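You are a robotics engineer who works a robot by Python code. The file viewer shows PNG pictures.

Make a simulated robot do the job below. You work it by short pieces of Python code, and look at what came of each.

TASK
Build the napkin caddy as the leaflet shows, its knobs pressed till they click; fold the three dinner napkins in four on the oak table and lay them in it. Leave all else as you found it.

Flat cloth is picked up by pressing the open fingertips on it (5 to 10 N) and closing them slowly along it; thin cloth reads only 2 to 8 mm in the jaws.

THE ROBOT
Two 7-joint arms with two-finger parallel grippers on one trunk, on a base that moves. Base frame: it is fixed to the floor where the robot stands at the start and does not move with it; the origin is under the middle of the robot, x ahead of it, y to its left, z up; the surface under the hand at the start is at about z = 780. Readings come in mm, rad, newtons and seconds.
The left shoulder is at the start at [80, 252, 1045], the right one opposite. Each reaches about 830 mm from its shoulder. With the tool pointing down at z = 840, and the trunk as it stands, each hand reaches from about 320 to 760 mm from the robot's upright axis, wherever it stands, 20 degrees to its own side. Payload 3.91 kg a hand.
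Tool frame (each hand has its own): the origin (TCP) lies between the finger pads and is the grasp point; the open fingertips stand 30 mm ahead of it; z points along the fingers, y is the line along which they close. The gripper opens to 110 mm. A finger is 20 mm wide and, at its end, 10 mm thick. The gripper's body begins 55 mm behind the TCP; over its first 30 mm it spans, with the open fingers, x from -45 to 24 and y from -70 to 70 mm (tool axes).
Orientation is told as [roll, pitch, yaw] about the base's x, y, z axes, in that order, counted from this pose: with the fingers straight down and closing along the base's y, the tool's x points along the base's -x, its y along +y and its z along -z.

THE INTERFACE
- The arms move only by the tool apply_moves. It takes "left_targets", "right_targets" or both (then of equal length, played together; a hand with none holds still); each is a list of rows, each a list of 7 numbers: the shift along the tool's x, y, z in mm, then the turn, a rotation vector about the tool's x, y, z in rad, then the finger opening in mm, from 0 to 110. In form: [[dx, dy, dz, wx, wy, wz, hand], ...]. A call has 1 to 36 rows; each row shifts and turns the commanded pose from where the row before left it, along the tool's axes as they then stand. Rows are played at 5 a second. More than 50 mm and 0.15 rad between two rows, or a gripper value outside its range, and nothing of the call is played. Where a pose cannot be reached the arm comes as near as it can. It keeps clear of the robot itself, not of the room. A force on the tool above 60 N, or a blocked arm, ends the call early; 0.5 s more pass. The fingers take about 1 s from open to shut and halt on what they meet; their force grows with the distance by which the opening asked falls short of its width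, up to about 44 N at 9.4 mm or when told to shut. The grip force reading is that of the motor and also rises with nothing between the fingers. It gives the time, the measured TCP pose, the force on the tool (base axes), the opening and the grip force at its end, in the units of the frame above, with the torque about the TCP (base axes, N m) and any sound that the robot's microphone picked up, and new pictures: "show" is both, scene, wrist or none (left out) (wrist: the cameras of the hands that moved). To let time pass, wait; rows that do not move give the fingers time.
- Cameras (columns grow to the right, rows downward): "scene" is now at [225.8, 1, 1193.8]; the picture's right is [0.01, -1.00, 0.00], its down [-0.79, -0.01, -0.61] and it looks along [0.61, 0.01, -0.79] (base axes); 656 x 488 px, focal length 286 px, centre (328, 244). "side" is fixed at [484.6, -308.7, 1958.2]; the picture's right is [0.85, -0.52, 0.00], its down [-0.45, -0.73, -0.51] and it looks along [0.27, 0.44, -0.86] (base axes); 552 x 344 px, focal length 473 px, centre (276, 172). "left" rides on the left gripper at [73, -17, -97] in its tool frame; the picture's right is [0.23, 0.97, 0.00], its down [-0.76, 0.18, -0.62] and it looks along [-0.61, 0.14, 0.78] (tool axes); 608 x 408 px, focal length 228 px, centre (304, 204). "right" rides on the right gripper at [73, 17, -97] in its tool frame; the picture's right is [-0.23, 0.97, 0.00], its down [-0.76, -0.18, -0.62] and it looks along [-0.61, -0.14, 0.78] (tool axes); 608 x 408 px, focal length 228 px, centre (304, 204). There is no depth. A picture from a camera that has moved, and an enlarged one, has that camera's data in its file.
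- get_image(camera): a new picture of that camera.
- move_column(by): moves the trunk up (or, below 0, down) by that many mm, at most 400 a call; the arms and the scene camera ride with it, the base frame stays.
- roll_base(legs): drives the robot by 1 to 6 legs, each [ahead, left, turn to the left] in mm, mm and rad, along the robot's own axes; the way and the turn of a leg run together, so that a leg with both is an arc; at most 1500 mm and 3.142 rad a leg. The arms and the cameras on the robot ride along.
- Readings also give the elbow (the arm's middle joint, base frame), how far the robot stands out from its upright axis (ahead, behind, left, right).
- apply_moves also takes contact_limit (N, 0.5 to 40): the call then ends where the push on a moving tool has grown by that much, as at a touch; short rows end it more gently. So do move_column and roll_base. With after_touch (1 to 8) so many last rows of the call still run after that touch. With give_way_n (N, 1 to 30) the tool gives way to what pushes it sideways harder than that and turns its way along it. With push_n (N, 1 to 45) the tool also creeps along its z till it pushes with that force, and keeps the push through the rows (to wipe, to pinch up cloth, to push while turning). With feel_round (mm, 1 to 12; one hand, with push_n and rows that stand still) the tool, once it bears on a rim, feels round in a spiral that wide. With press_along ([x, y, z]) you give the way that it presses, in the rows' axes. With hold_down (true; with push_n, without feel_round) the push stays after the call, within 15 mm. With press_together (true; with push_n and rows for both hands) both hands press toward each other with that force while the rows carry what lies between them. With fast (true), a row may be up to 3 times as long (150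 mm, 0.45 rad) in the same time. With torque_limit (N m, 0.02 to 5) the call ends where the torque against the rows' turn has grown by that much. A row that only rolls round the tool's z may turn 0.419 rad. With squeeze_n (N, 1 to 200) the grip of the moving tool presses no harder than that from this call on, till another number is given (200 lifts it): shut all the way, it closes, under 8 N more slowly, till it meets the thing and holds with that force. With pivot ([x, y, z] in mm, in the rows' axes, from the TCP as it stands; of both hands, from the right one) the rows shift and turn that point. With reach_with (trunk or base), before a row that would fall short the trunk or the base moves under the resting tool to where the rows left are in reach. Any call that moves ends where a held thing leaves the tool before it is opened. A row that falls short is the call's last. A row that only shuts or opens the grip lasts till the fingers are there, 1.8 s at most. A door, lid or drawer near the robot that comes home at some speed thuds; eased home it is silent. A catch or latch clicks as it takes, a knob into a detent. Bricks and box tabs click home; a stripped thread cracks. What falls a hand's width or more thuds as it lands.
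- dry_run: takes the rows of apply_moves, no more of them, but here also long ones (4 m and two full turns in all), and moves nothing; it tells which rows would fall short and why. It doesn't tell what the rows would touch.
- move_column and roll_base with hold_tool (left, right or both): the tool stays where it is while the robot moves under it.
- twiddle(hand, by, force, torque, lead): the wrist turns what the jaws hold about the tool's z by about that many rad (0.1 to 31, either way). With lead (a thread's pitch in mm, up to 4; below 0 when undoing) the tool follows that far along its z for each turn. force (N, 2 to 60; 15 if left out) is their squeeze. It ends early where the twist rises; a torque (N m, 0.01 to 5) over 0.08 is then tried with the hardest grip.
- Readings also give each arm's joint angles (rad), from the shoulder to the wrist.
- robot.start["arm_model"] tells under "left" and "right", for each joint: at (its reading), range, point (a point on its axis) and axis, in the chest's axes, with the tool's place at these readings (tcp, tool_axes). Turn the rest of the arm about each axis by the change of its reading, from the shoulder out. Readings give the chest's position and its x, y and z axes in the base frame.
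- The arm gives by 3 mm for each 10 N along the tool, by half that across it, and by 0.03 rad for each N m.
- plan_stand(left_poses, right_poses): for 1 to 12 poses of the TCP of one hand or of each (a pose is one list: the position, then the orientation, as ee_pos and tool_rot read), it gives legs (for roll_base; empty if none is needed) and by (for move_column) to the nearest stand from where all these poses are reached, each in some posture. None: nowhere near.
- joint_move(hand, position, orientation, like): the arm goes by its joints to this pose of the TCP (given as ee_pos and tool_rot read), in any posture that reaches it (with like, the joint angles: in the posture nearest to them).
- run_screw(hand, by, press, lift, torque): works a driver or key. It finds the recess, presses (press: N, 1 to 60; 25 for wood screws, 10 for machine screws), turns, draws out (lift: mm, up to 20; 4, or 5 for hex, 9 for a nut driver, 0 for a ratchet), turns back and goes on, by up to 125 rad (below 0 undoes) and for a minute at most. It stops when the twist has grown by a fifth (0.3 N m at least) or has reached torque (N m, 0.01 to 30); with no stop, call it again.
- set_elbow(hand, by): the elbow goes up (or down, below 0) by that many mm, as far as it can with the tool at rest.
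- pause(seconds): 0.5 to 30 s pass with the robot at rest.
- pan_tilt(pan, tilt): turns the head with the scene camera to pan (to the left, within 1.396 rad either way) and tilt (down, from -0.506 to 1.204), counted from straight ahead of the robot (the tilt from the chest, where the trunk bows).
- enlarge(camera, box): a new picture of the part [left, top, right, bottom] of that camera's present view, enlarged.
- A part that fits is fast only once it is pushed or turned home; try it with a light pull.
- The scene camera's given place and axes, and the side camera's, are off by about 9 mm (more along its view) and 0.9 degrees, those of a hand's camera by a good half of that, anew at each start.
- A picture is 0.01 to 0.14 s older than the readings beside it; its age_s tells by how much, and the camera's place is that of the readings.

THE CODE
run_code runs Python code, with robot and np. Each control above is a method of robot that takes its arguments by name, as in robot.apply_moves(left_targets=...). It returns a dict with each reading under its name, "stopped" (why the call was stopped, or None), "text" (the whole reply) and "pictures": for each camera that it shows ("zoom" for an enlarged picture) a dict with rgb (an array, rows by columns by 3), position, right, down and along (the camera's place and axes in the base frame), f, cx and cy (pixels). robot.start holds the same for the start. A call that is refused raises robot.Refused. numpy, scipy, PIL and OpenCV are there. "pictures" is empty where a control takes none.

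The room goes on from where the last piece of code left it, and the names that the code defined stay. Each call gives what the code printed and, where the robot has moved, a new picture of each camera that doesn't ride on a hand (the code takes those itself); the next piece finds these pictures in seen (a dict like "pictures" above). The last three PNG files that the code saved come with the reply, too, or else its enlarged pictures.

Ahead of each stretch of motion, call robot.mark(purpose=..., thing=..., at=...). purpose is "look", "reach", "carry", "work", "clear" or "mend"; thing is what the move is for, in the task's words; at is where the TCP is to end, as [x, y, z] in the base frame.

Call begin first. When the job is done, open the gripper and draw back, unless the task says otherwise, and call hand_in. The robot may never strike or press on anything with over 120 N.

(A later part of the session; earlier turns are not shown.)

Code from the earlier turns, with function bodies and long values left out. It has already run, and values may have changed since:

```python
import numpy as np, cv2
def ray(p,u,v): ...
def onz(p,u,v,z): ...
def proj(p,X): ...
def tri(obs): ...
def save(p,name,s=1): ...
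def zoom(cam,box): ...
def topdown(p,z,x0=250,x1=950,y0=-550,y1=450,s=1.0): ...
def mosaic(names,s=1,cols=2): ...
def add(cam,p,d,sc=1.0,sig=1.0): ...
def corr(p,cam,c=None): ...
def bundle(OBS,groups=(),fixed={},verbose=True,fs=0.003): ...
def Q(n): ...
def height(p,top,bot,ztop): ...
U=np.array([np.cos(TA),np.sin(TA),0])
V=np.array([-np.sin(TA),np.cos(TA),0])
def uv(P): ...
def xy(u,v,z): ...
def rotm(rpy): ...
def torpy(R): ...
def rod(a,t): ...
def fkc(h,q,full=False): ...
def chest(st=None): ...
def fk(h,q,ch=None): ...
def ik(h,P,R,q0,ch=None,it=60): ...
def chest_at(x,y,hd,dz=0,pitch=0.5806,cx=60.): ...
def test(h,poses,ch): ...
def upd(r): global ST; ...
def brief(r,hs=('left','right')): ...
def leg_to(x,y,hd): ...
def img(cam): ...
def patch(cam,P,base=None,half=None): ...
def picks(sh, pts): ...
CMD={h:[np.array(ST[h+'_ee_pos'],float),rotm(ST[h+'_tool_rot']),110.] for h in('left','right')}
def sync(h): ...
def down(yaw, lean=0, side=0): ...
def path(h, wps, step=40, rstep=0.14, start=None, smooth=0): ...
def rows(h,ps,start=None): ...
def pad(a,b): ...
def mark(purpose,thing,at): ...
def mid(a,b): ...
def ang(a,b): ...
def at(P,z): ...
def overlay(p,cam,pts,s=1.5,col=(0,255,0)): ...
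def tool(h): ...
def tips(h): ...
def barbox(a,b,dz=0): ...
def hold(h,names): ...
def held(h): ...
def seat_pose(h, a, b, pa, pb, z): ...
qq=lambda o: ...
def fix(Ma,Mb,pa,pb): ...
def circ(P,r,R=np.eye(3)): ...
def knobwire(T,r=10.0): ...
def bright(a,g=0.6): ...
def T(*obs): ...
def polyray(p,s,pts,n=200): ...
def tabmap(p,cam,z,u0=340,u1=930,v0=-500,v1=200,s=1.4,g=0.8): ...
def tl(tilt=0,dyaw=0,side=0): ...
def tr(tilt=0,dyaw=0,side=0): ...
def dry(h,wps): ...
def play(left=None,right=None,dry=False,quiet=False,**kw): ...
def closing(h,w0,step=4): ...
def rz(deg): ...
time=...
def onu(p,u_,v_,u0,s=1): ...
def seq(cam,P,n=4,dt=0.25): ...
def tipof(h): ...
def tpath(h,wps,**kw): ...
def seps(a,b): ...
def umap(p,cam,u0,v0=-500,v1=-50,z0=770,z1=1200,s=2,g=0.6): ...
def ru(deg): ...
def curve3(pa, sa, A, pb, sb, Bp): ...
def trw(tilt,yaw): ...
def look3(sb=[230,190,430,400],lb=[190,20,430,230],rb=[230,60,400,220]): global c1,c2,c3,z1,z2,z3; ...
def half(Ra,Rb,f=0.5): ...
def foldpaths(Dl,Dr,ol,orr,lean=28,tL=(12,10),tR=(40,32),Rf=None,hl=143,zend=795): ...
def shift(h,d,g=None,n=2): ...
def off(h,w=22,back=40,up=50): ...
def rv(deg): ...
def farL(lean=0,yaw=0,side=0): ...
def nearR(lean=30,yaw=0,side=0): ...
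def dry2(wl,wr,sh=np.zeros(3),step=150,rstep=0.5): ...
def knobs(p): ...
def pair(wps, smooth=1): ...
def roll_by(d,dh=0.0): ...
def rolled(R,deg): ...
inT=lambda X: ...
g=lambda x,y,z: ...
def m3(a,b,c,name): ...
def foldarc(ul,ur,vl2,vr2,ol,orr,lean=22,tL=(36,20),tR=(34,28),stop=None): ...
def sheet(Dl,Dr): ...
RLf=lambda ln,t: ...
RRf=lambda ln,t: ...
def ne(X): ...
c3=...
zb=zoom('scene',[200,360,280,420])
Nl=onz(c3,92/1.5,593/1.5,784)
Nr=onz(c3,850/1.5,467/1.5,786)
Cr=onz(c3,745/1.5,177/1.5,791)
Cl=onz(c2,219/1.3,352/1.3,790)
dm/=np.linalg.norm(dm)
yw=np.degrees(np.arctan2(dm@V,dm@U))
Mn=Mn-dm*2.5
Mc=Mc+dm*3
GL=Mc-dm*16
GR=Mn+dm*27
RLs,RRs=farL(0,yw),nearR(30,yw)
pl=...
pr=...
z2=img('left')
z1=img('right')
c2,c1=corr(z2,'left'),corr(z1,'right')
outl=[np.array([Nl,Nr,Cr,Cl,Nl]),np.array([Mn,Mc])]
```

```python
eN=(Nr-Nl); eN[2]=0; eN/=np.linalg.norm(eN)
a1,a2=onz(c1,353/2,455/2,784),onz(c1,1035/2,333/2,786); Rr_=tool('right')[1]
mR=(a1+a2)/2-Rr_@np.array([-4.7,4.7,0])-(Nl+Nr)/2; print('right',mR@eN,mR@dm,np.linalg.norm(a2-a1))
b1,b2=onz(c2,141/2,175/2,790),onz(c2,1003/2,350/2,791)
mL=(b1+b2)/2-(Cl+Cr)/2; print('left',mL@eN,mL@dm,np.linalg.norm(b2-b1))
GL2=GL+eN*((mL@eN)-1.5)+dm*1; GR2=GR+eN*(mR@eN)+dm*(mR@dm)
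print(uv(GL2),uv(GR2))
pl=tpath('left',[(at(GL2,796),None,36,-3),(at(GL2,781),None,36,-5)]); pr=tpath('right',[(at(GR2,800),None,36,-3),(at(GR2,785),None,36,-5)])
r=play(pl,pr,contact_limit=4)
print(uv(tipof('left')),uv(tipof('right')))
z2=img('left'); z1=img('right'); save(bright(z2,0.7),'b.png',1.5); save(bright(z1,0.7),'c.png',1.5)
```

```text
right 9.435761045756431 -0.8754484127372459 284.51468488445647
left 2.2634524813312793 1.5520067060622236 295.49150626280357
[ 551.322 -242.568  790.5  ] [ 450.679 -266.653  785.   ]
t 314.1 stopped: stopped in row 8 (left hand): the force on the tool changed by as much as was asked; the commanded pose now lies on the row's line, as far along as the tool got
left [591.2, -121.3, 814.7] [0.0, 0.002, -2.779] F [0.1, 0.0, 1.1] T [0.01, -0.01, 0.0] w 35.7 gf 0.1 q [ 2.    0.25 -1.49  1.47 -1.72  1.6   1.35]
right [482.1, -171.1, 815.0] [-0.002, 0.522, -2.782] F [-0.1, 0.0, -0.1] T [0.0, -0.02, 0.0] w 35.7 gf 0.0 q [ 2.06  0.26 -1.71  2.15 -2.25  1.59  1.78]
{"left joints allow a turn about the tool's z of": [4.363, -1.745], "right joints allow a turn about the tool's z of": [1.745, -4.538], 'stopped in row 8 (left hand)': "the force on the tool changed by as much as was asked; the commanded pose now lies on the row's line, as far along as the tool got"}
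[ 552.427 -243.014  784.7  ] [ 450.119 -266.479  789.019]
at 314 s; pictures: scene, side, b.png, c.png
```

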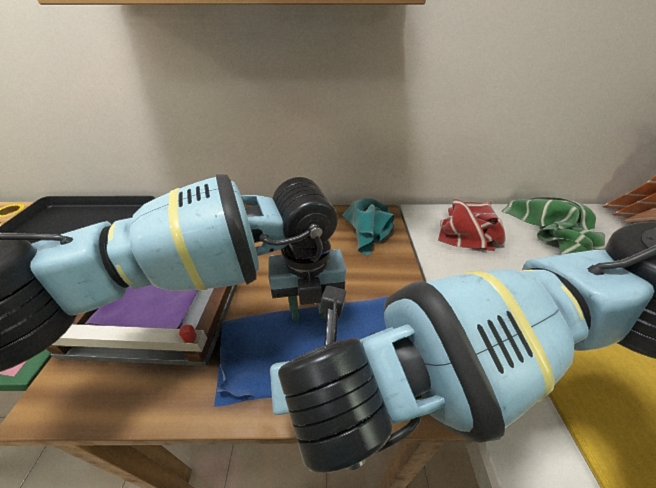

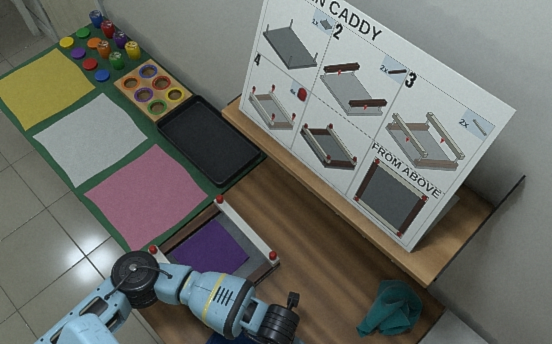

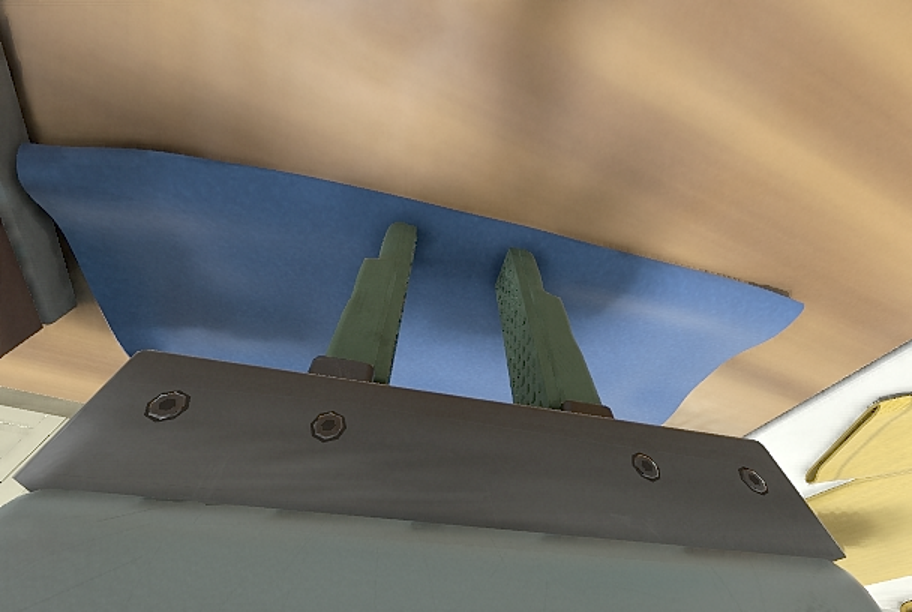

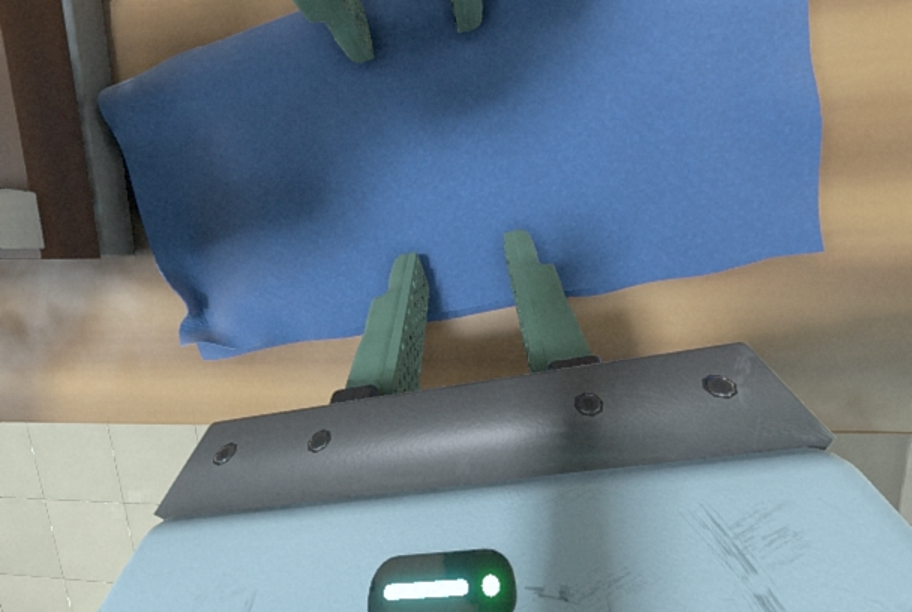

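```python
mark('work','blue dinner napkin',CMD['left'][0])
cl_=lambda h,ws:[[CMD[h][0].copy(),CMD[h][1].copy(),float(w)] for w in ws]
ws=(36,36,28,20,12,0,0)
r=play(cl_('left',ws),cl_('right',ws),push_n=7)
z2=img('left'); z1=img('right'); save(bright(z2,0.7),'b.png',1.5); save(bright(z1,0.7),'c.png',1.5)
```

```text
t 320.8 stopped: None
left [590.8, -121.9, 814.4] [0.0, 0.007, -2.78] F [0.3, -0.7, 7.3] T [-0.03, -0.04, 0.01] w 1.7 gf 43.8 q [ 2.    0.25 -1.49  1.47 -1.72  1.6   1.35]
right [484.6, -169.7, 812.6] [-0.005, 0.536, -2.786] F [0.3, -0.8, 8.3] T [0.01, -0.08, -0.01] w 2.4 gf 15.2 q [ 2.05  0.25 -1.72  2.14 -2.27  1.59  1.79]
{'left_mean force': [0.48, -0.46, 6.86], 'right_mean force': [0.18, -0.58, 7.41], "left joints allow a turn about the tool's z of": [4.363, -1.745], "right joints allow a turn about the tool's z of": [1.745, -4.363]}
at 321 s; pictures: scene, side, b.png, c.png
```

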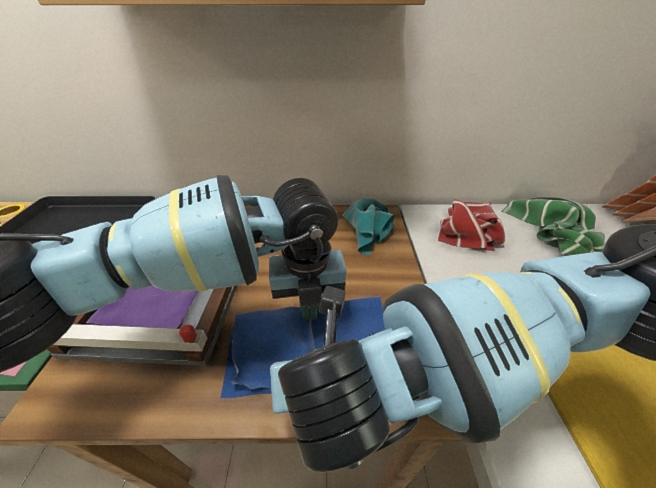

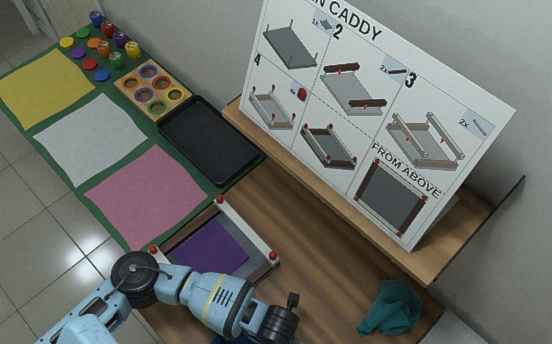

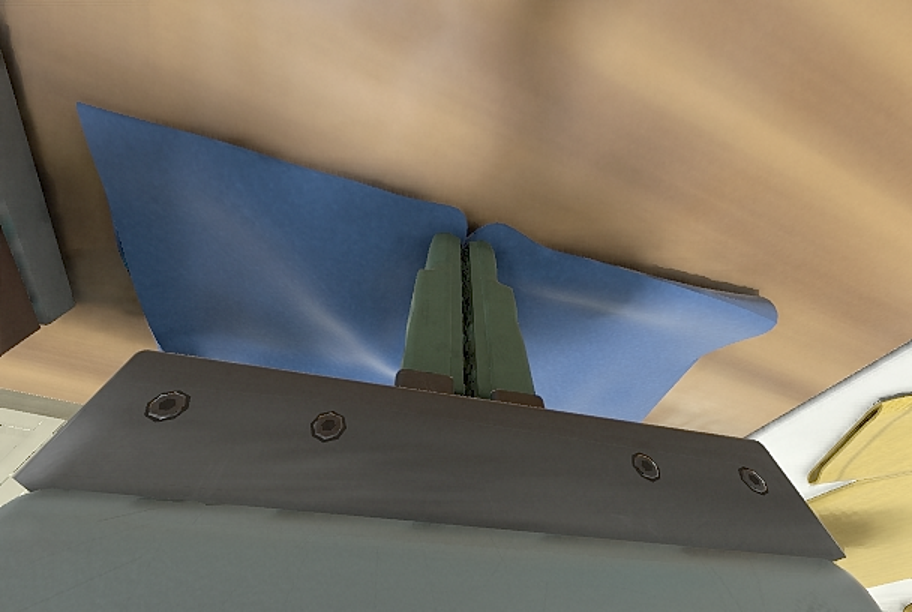

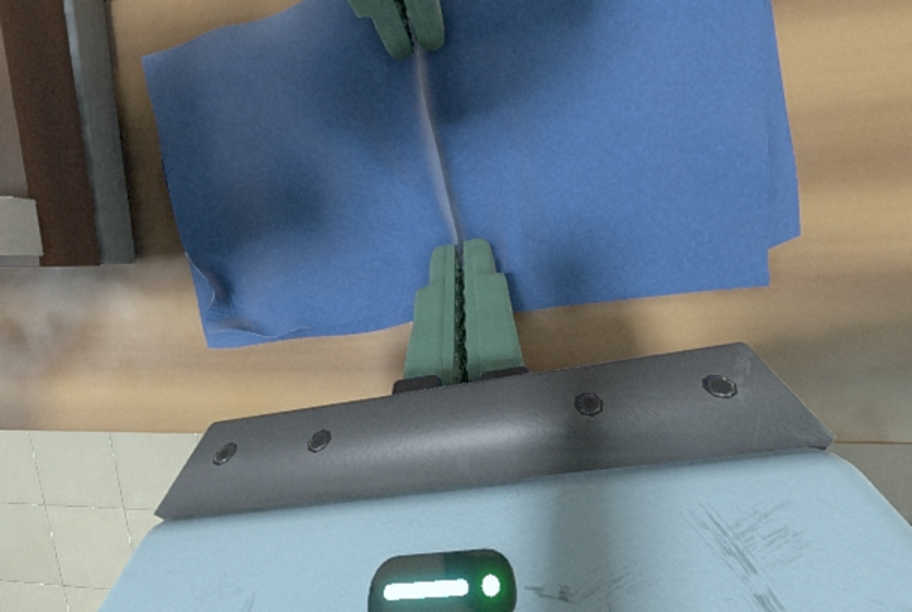

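```python
z1=zoom('right',[230,110,410,231]); save(bright(z1,0.6),'a.png',1.5)
z2=zoom('left',[240,110,400,217]); save(bright(z2,0.5),'b.png',1.5)
z4=zoom('right',[400,0,608,220]); save(bright(z4,0.6),'c.png',1.5)
g_=robot.get_image(camera='right'); print({k:v for k,v in g_.items() if 'grip' in k or k=='t'})
```

```text
{}
at 321 s; pictures: a.png, b.png, c.png
```

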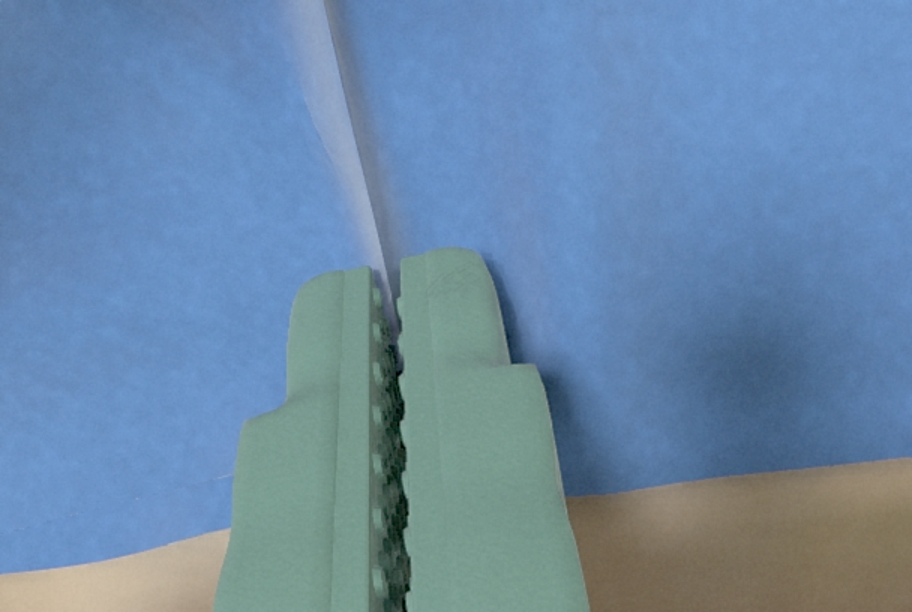

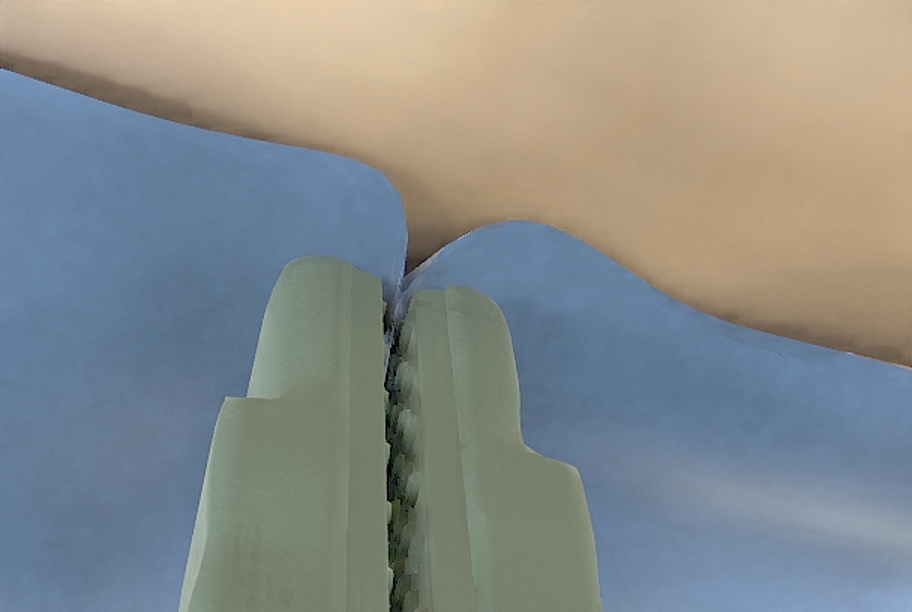

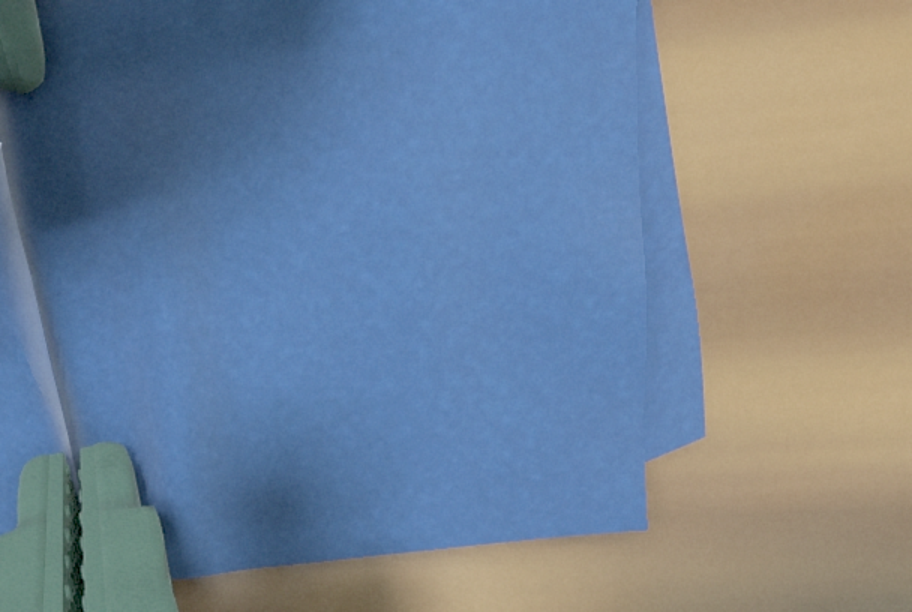

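```python
m0=(tipof('left')+tipof('right'))/2; print(uv(m0))
for h in CMD: CMD[h][1]=tool(h)[1]
pl,pr=pair([(m0+[0,0,25]+U*2,0,0,2),(m0+[0,0,85]+U*14,0,0,3)])
mark('work','blue dinner napkin',pl[-1][0]); r=play(pl,pr)
z2=img('left'); z1=img('right'); save(bright(z2,0.6),'b.png',1.6); save(bright(z1,0.7),'c.png',1.6)
z3=zoom('scene',[190,260,450,453]); save(bright(z3,0.5),'a.png',1.4)
```

```text
[ 502.383 -254.577  785.51 ]
t 322.4 stopped: None
left [605.3, -118.2, 895.8] [-0.005, 0.005, -2.78] F [-0.2, -0.3, -0.3] T [0.02, 0.01, -0.01] w 1.7 gf 44.5 q [ 2.12  0.22 -1.41  1.4  -1.63  1.72  1.31]
right [499.3, -166.7, 893.9] [-0.005, 0.529, -2.784] F [0.1, 0.1, 0.0] T [0.02, -0.02, 0.0] w 2.0 gf 14.2 q [ 2.18  0.27 -1.56  2.13 -2.06  1.64  1.7 ]
{"left joints allow a turn about the tool's z of": [4.189, -1.745], "right joints allow a turn about the tool's z of": [1.571, -4.887]}
at 323 s; pictures: scene, side, b.png, c.png, a.png
```

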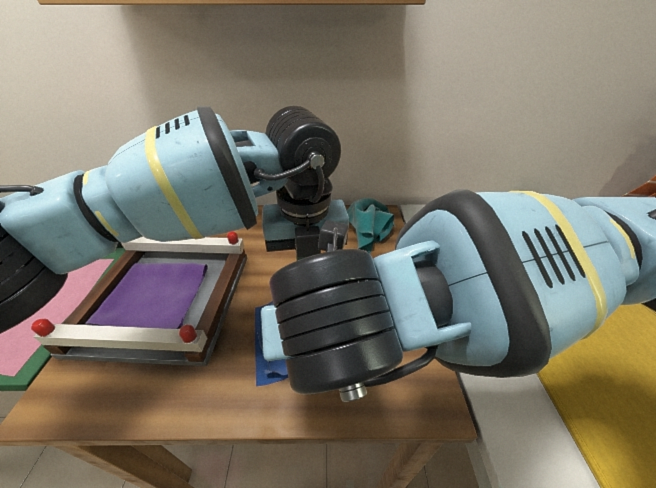

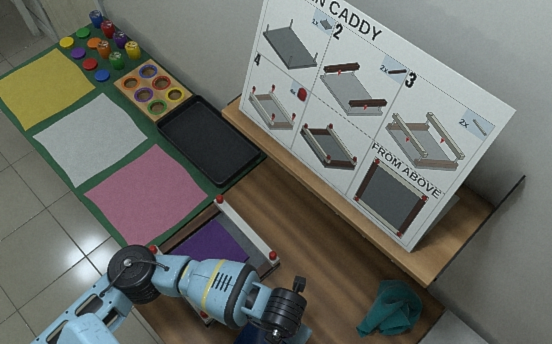

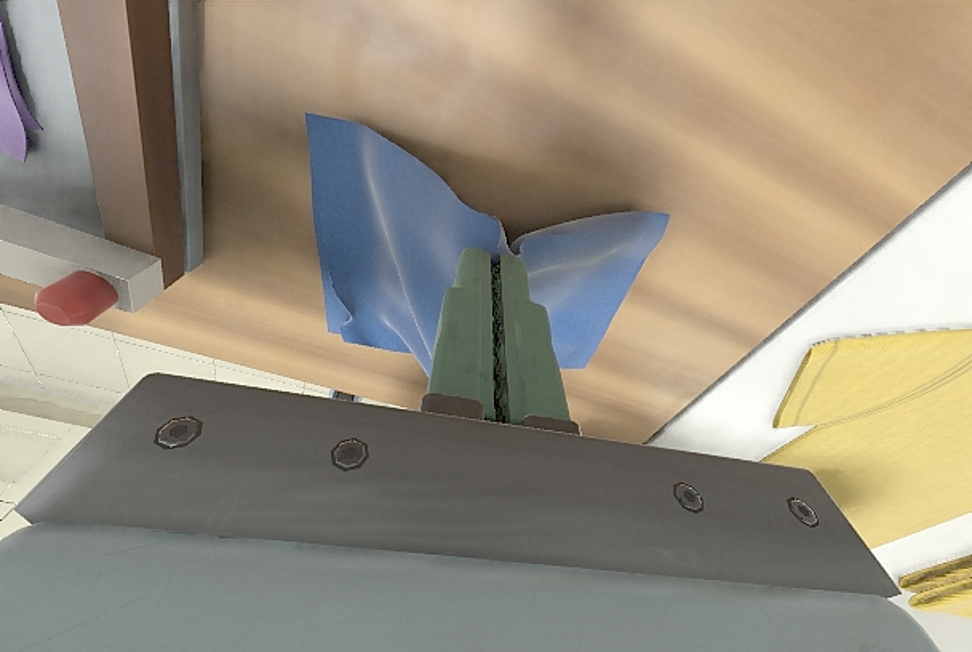

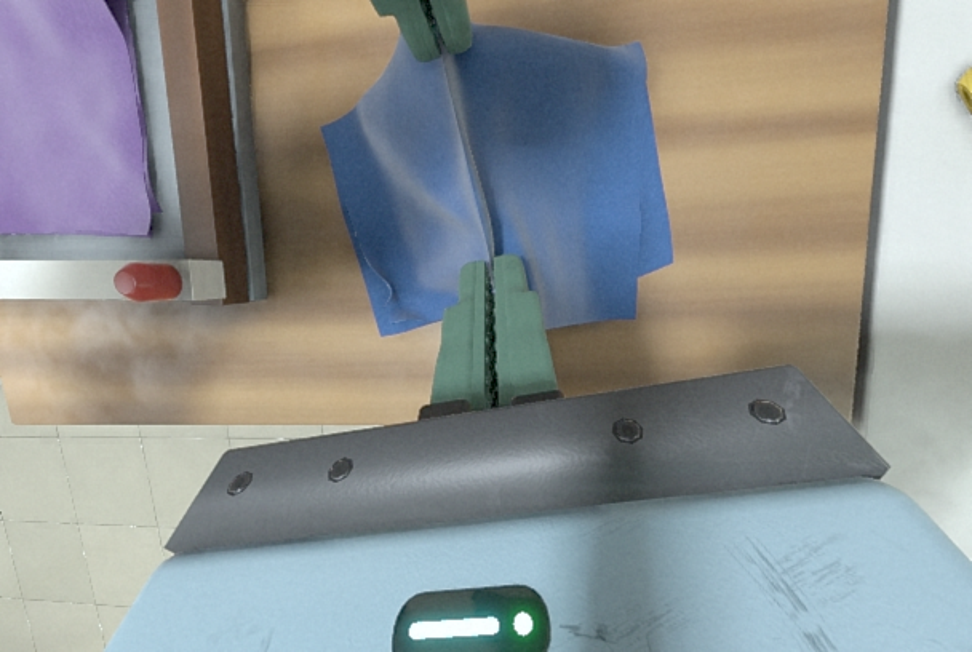

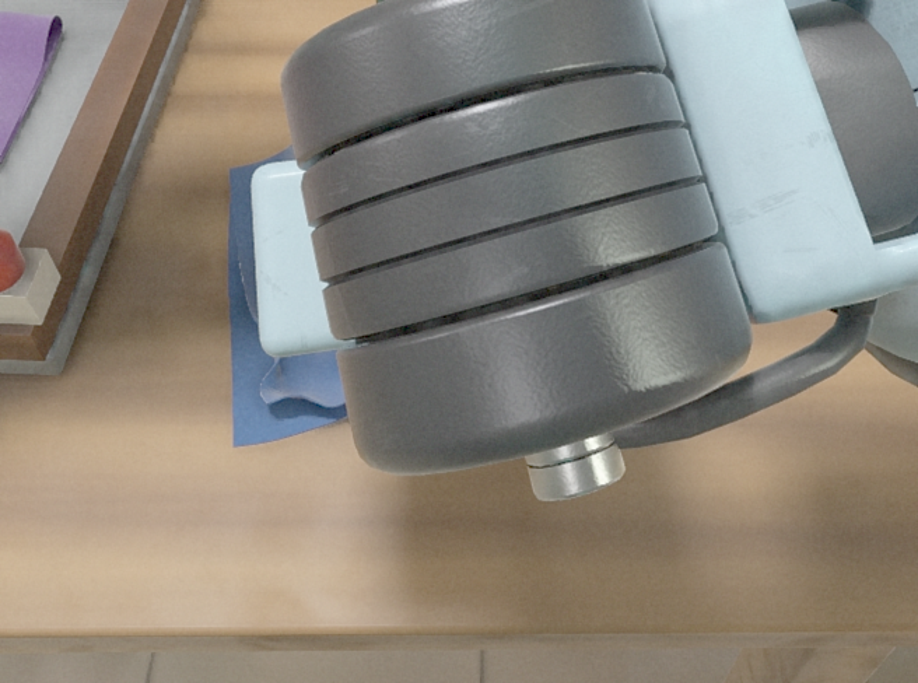

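```python
m1=(tipof('left')+tipof('right'))/2; dy=-11.6
pl,pr=pair([(m0+[0,0,158]+U*40-V*12,dy*0.35,0,3),(xy(592,-325,938),dy,0,4),(xy(592,-290,895),dy,0,3),(xy(592,-175,799),dy,-8,7)])
r=play(pl,pr,dry=True)
if 'every row' in r['text']:
    mark('work','blue dinner napkin',pl[-1][0]); r=play(pl,pr)
    z2=img('left'); z1=img('right'); save(bright(z2,0.6),'b.png',1.6); save(bright(z1,0.7),'c.png',1.6)
    z4=zoom('side',[180,200,420,344]); save(bright(z4,0.6),'a.png',2)
```

```text
17 rows left hand would fall short: row 7 (row 7: the arm would meet the robot's body; short by 6.0 mm and 0.017 rad; another posture of the arm reaches the last pose; with reach_with the robot looks for a place from which the rows are in reach)
at 323 s; pictures: scene, side
```

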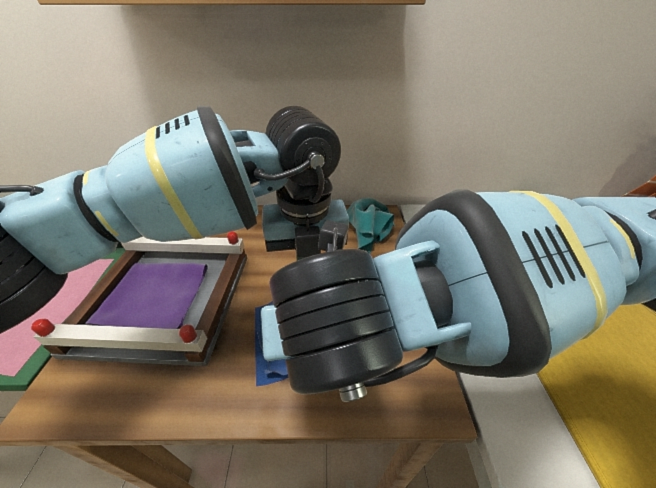

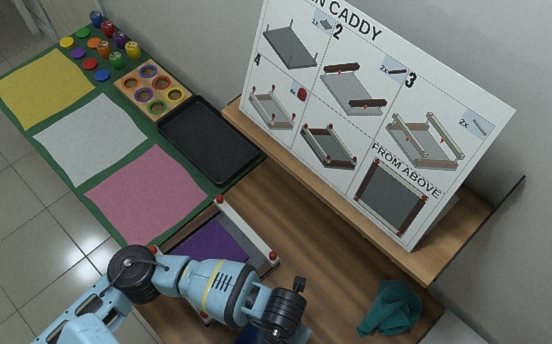

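```python
pl,pr=pair([(m0+[0,0,156]+U*42-V*10,dy*0.35,0,3),(xy(592,-308,936),dy,0,4),(xy(592,-278,895),dy,0,3),(xy(592,-170,799),dy,-8,7)])
r=play(pl,pr,dry=True)
if 'every row' in r['text']:
    mark('work','blue dinner napkin',pl[-1][0]); r=play(pl,pr)
    z2=img('left'); z1=img('right'); save(bright(z2,0.6),'b.png',1.6); save(bright(z1,0.7),'c.png',1.6)
    z4=zoom('side',[180,200,420,344]); save(bright(z4,0.6),'a.png',2)
```

```text
17 rows every row is in reach
t 326.4 stopped: None
left [663.4, -25.4, 825.3] [0.141, -0.021, -2.983] F [-1.5, -0.5, 4.1] T [0.01, -0.02, 0.01] w 1.7 gf 44.3 q [ 2.    0.32 -1.4   1.12 -1.63  1.54  0.72]
right [550.3, -51.8, 821.1] [0.161, 0.501, -2.901] F [0.7, -0.1, 0.2] T [0.04, -0.01, 0.02] w 2.0 gf 14.1 q [ 2.08 -0.16 -1.68  1.42 -2.12  1.63  1.62]
{"left joints allow a turn about the tool's z of": [3.665, -2.269], "right joints allow a turn about the tool's z of": [1.745, -2.269]}
at 327 s; pictures: scene, side, b.png, c.png, a.png
```

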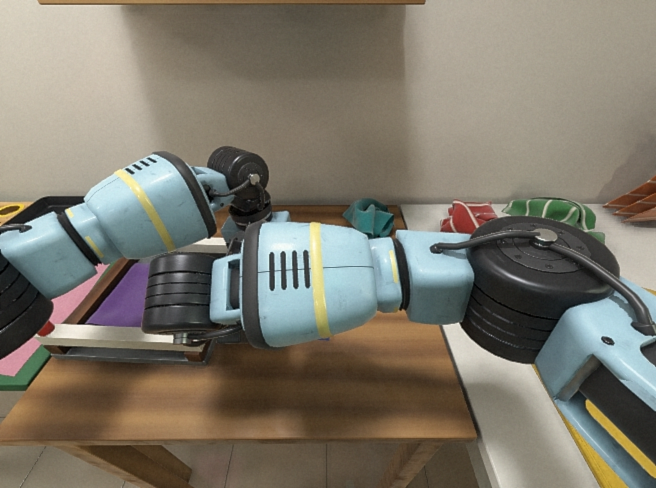

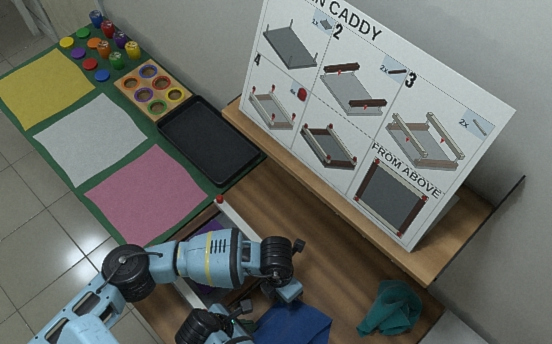

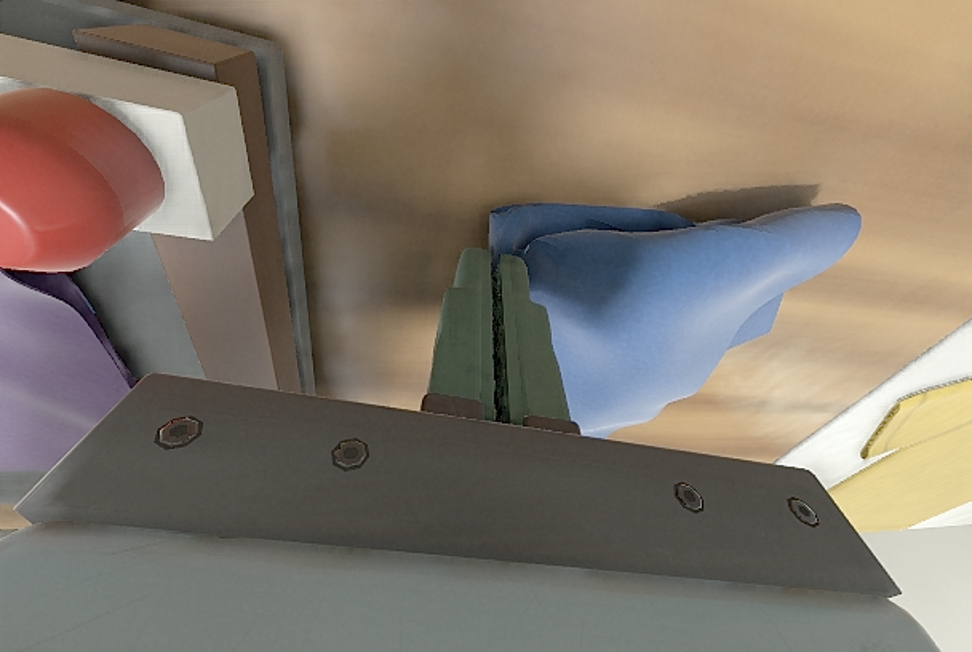

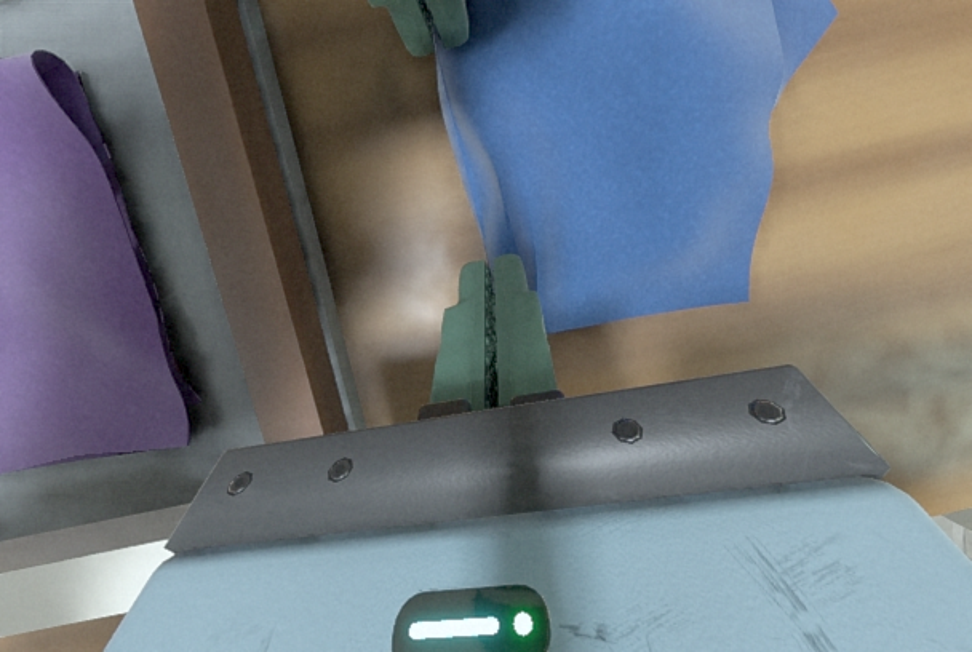

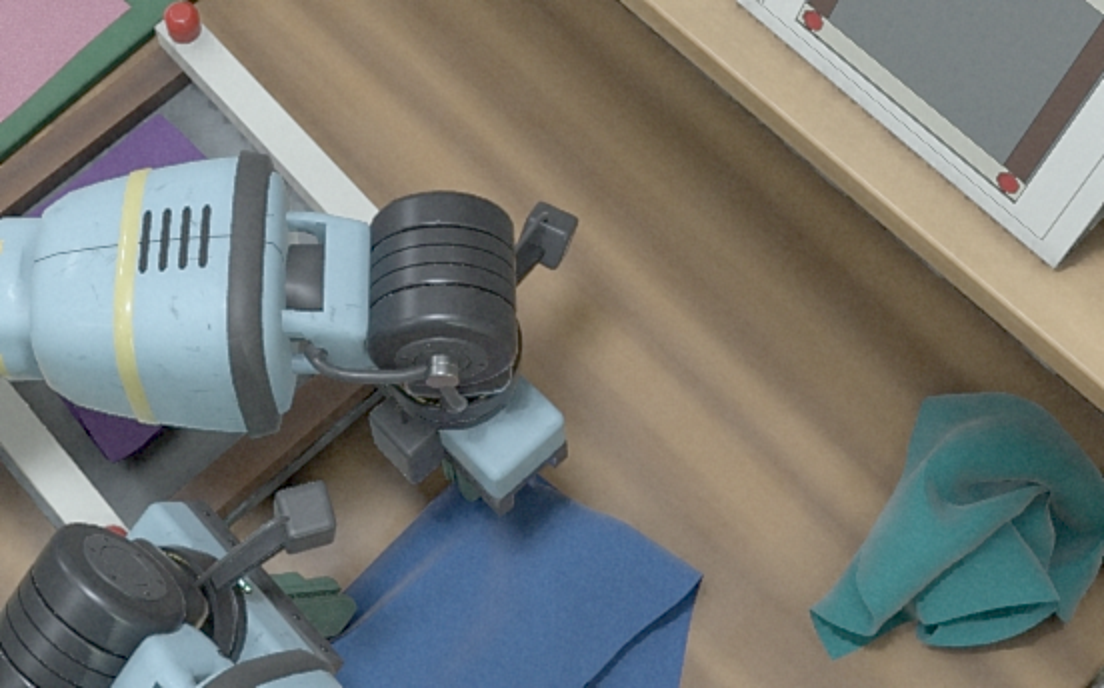

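```python
z1=zoom('right',[260,0,580,215]); c1=corr(z1,'right'); save(bright(z1,0.6),'a.png',1.8)
z2=zoom('left',[280,90,570,285]); c2=corr(z2,'left'); save(bright(z2,0.55),'b.png',1.8)
z4=zoom('side',[245,285,345,344]); c4=corr(z4,'side'); save(bright(z4,0.5),'c.png',1.8)
print(uv(tipof('left')),uv(tipof('right')))
```

```text
[ 642.682 -169.139  797.797] [ 541.318 -170.861  800.203]
at 327 s; pictures: a.png, b.png, c.png
```

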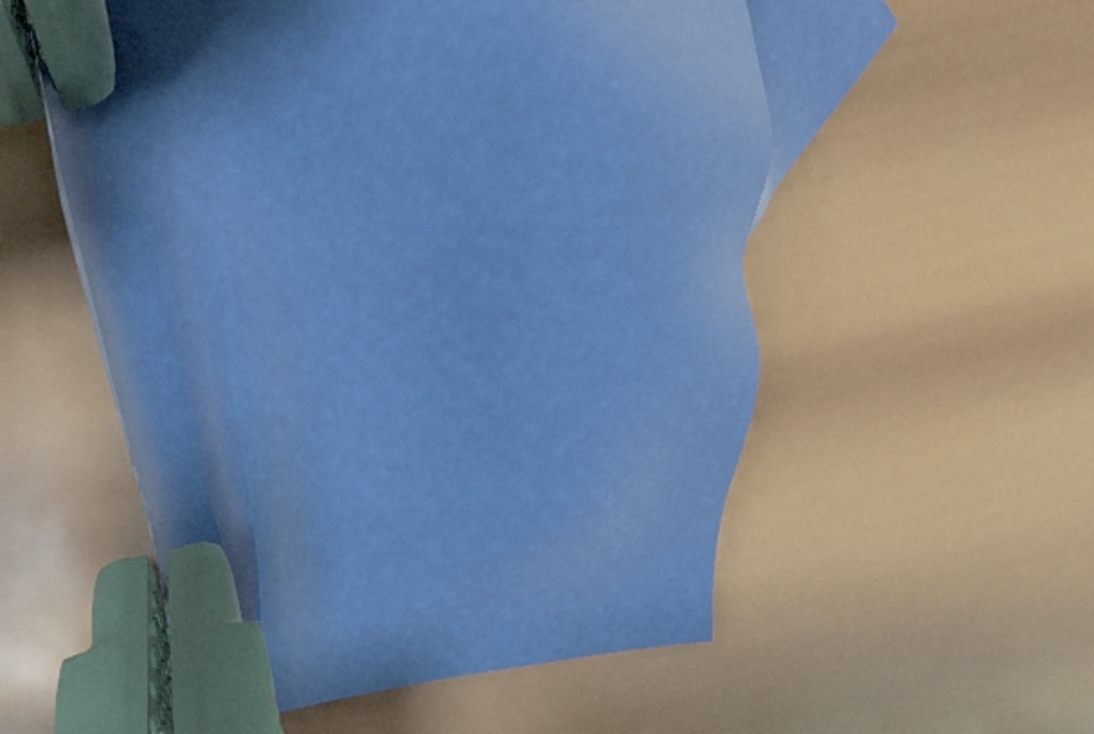

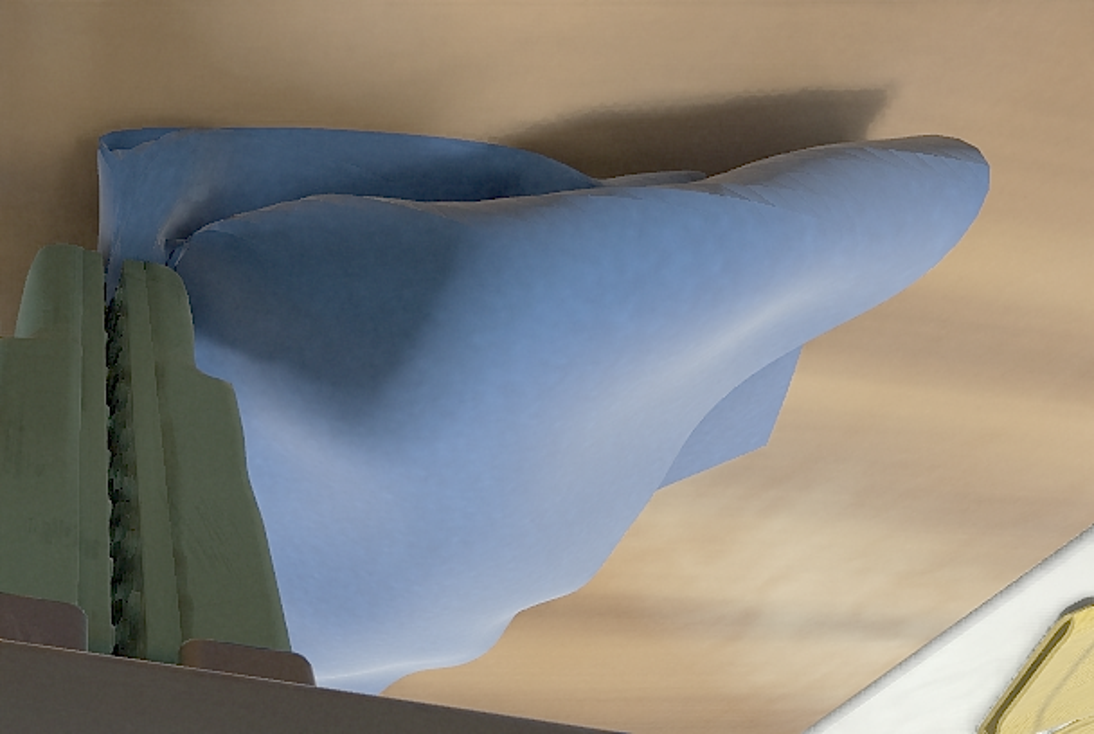

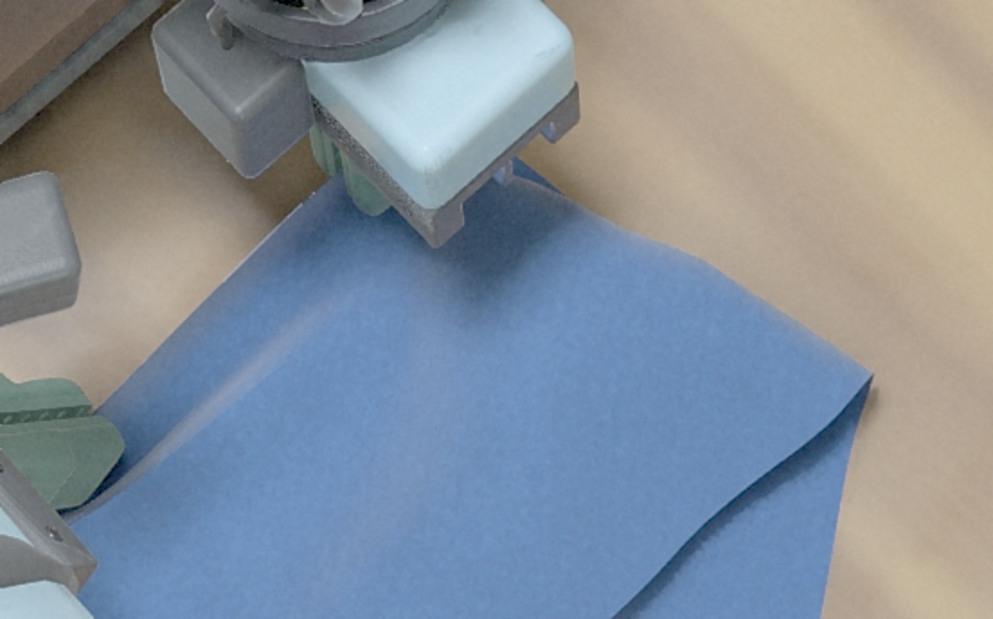

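```python
o=-tool('right')[1]@np.array([-4.7,4.7,0])
for nm,px,z in(('inner corner',(897,22),785),('inner edge',(770,200),788),('top corner',(712,640),790),('top side',(770,150),795),('top side',(748,0),797),('near edge',(290,710),790),('ridge',(100,330),805)):
    print(nm,uv(onz(c1,px[0]/1.8,px[1]/1.8,z)+o).round())
print('inner corner (left cam)',uv(onz(c2,767/1.8,446/1.8,785)).round())
T((c2,1.8,988,170),(c4,1.8,873,375))
T((c2,1.8,767,446),(c1,1.8,897,22))
for px in((100,150),(300,128),(550,160),(700,172),(590,580),(520,612),(470,660)): print(px,uv(onz(c2,px[0]/1.8,px[1]/1.8,788)).round())
```

```text
inner corner [ 611. -334.  787.]
inner edge [ 585. -303.  790.]
top corner [ 505. -279.  792.]
top side [ 592. -298.  797.]
top side [ 616. -296.  799.]
near edge [ 513. -192.  792.]
ridge [ 589. -173.  807.]
inner corner (left cam) [ 617. -336.  785.]
[ 688.9 -291.7  808.6] [1.6 1.6]
[ 610.  -348.6  776.3] [0.8 0.8]
(100, 150) [ 667. -165.  788.]
(300, 128) [ 675. -195.  788.]
(550, 160) [ 675. -239.  788.]
(700, 172) [ 677. -267.  788.]
(590, 580) [ 571. -315.  788.]
(520, 612) [ 557. -302.  788.]
(470, 660) [ 535. -299.  788.]
at 327 s; pictures: none, as the robot has not moved
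```

```python
for h in CMD: pass
tl0,tr0=tipof('left'),tipof('right'); RL0,RR0=CMD['left'][1],CMD['right'][1]
RL1=tl(85); RR1=trw(-28,-180)
pl=tpath('left',[(tl0+[0,0,3],None,24,-2),(tl0+[0,0,75]+U*5,None,24,-2),(xy(640,-120,945),half(RL0,RL1,0.3),36,-4),(xy(530,-120,1000),RL1,36,-10)],smooth=1)
pr=tpath('right',[(tr0,None,0,-3),(tr0+[0,0,25]-V*10,None,0,-1),(xy(520,-250,940),half(RR0,RR1,0.3),0,-4),(xy(520,-300,1125),RR1,0,-10)],smooth=1)
print(len(pl),len(pr)); r=play(pl,pr,dry=True)
```

```text
19 18
19 rows every row is in reach
at 327 s; pictures: scene, side
```

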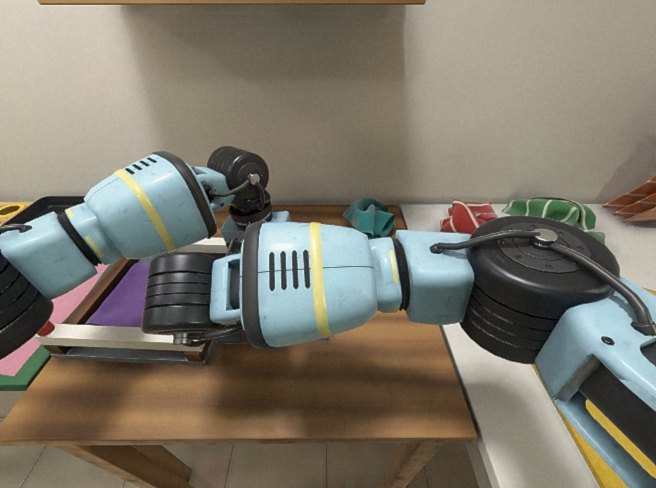

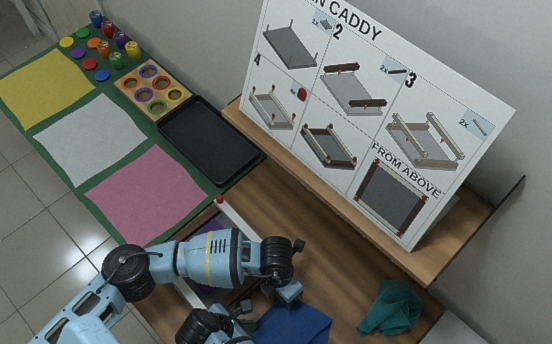

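```python
mark('mend','blue dinner napkin',pr[-1][0]); r=play(pl,pr); time.sleep(2.3)
look3(sb=[180,100,480,400],lb=[130,0,480,235],rb=[150,40,450,240])
```

```text
t 331.4 stopped: None
left [538.0, 24.6, 999.5] [0.086, 1.487, 1.875] F [0.0, 0.0, -0.2] T [-0.02, 0.0, 0.01] w 35.7 gf 0.0 q [ 1.38  0.86 -0.56  1.73 -0.75  1.13 -1.06]
right [578.5, -194.4, 1147.9] [0.017, -0.48, 1.78] F [0.1, -0.4, -0.1] T [0.05, 0.02, 0.01] w 2.0 gf 13.9 q [ 2.44  0.37 -1.15  1.39 -1.15  1.69  2.78]
{"left joints allow a turn about the tool's z of": [2.269, -5.061], "right joints allow a turn about the tool's z of": [0.524, -5.76]}
at 335 s; pictures: scene, side, a.png, b.png, c.png
```

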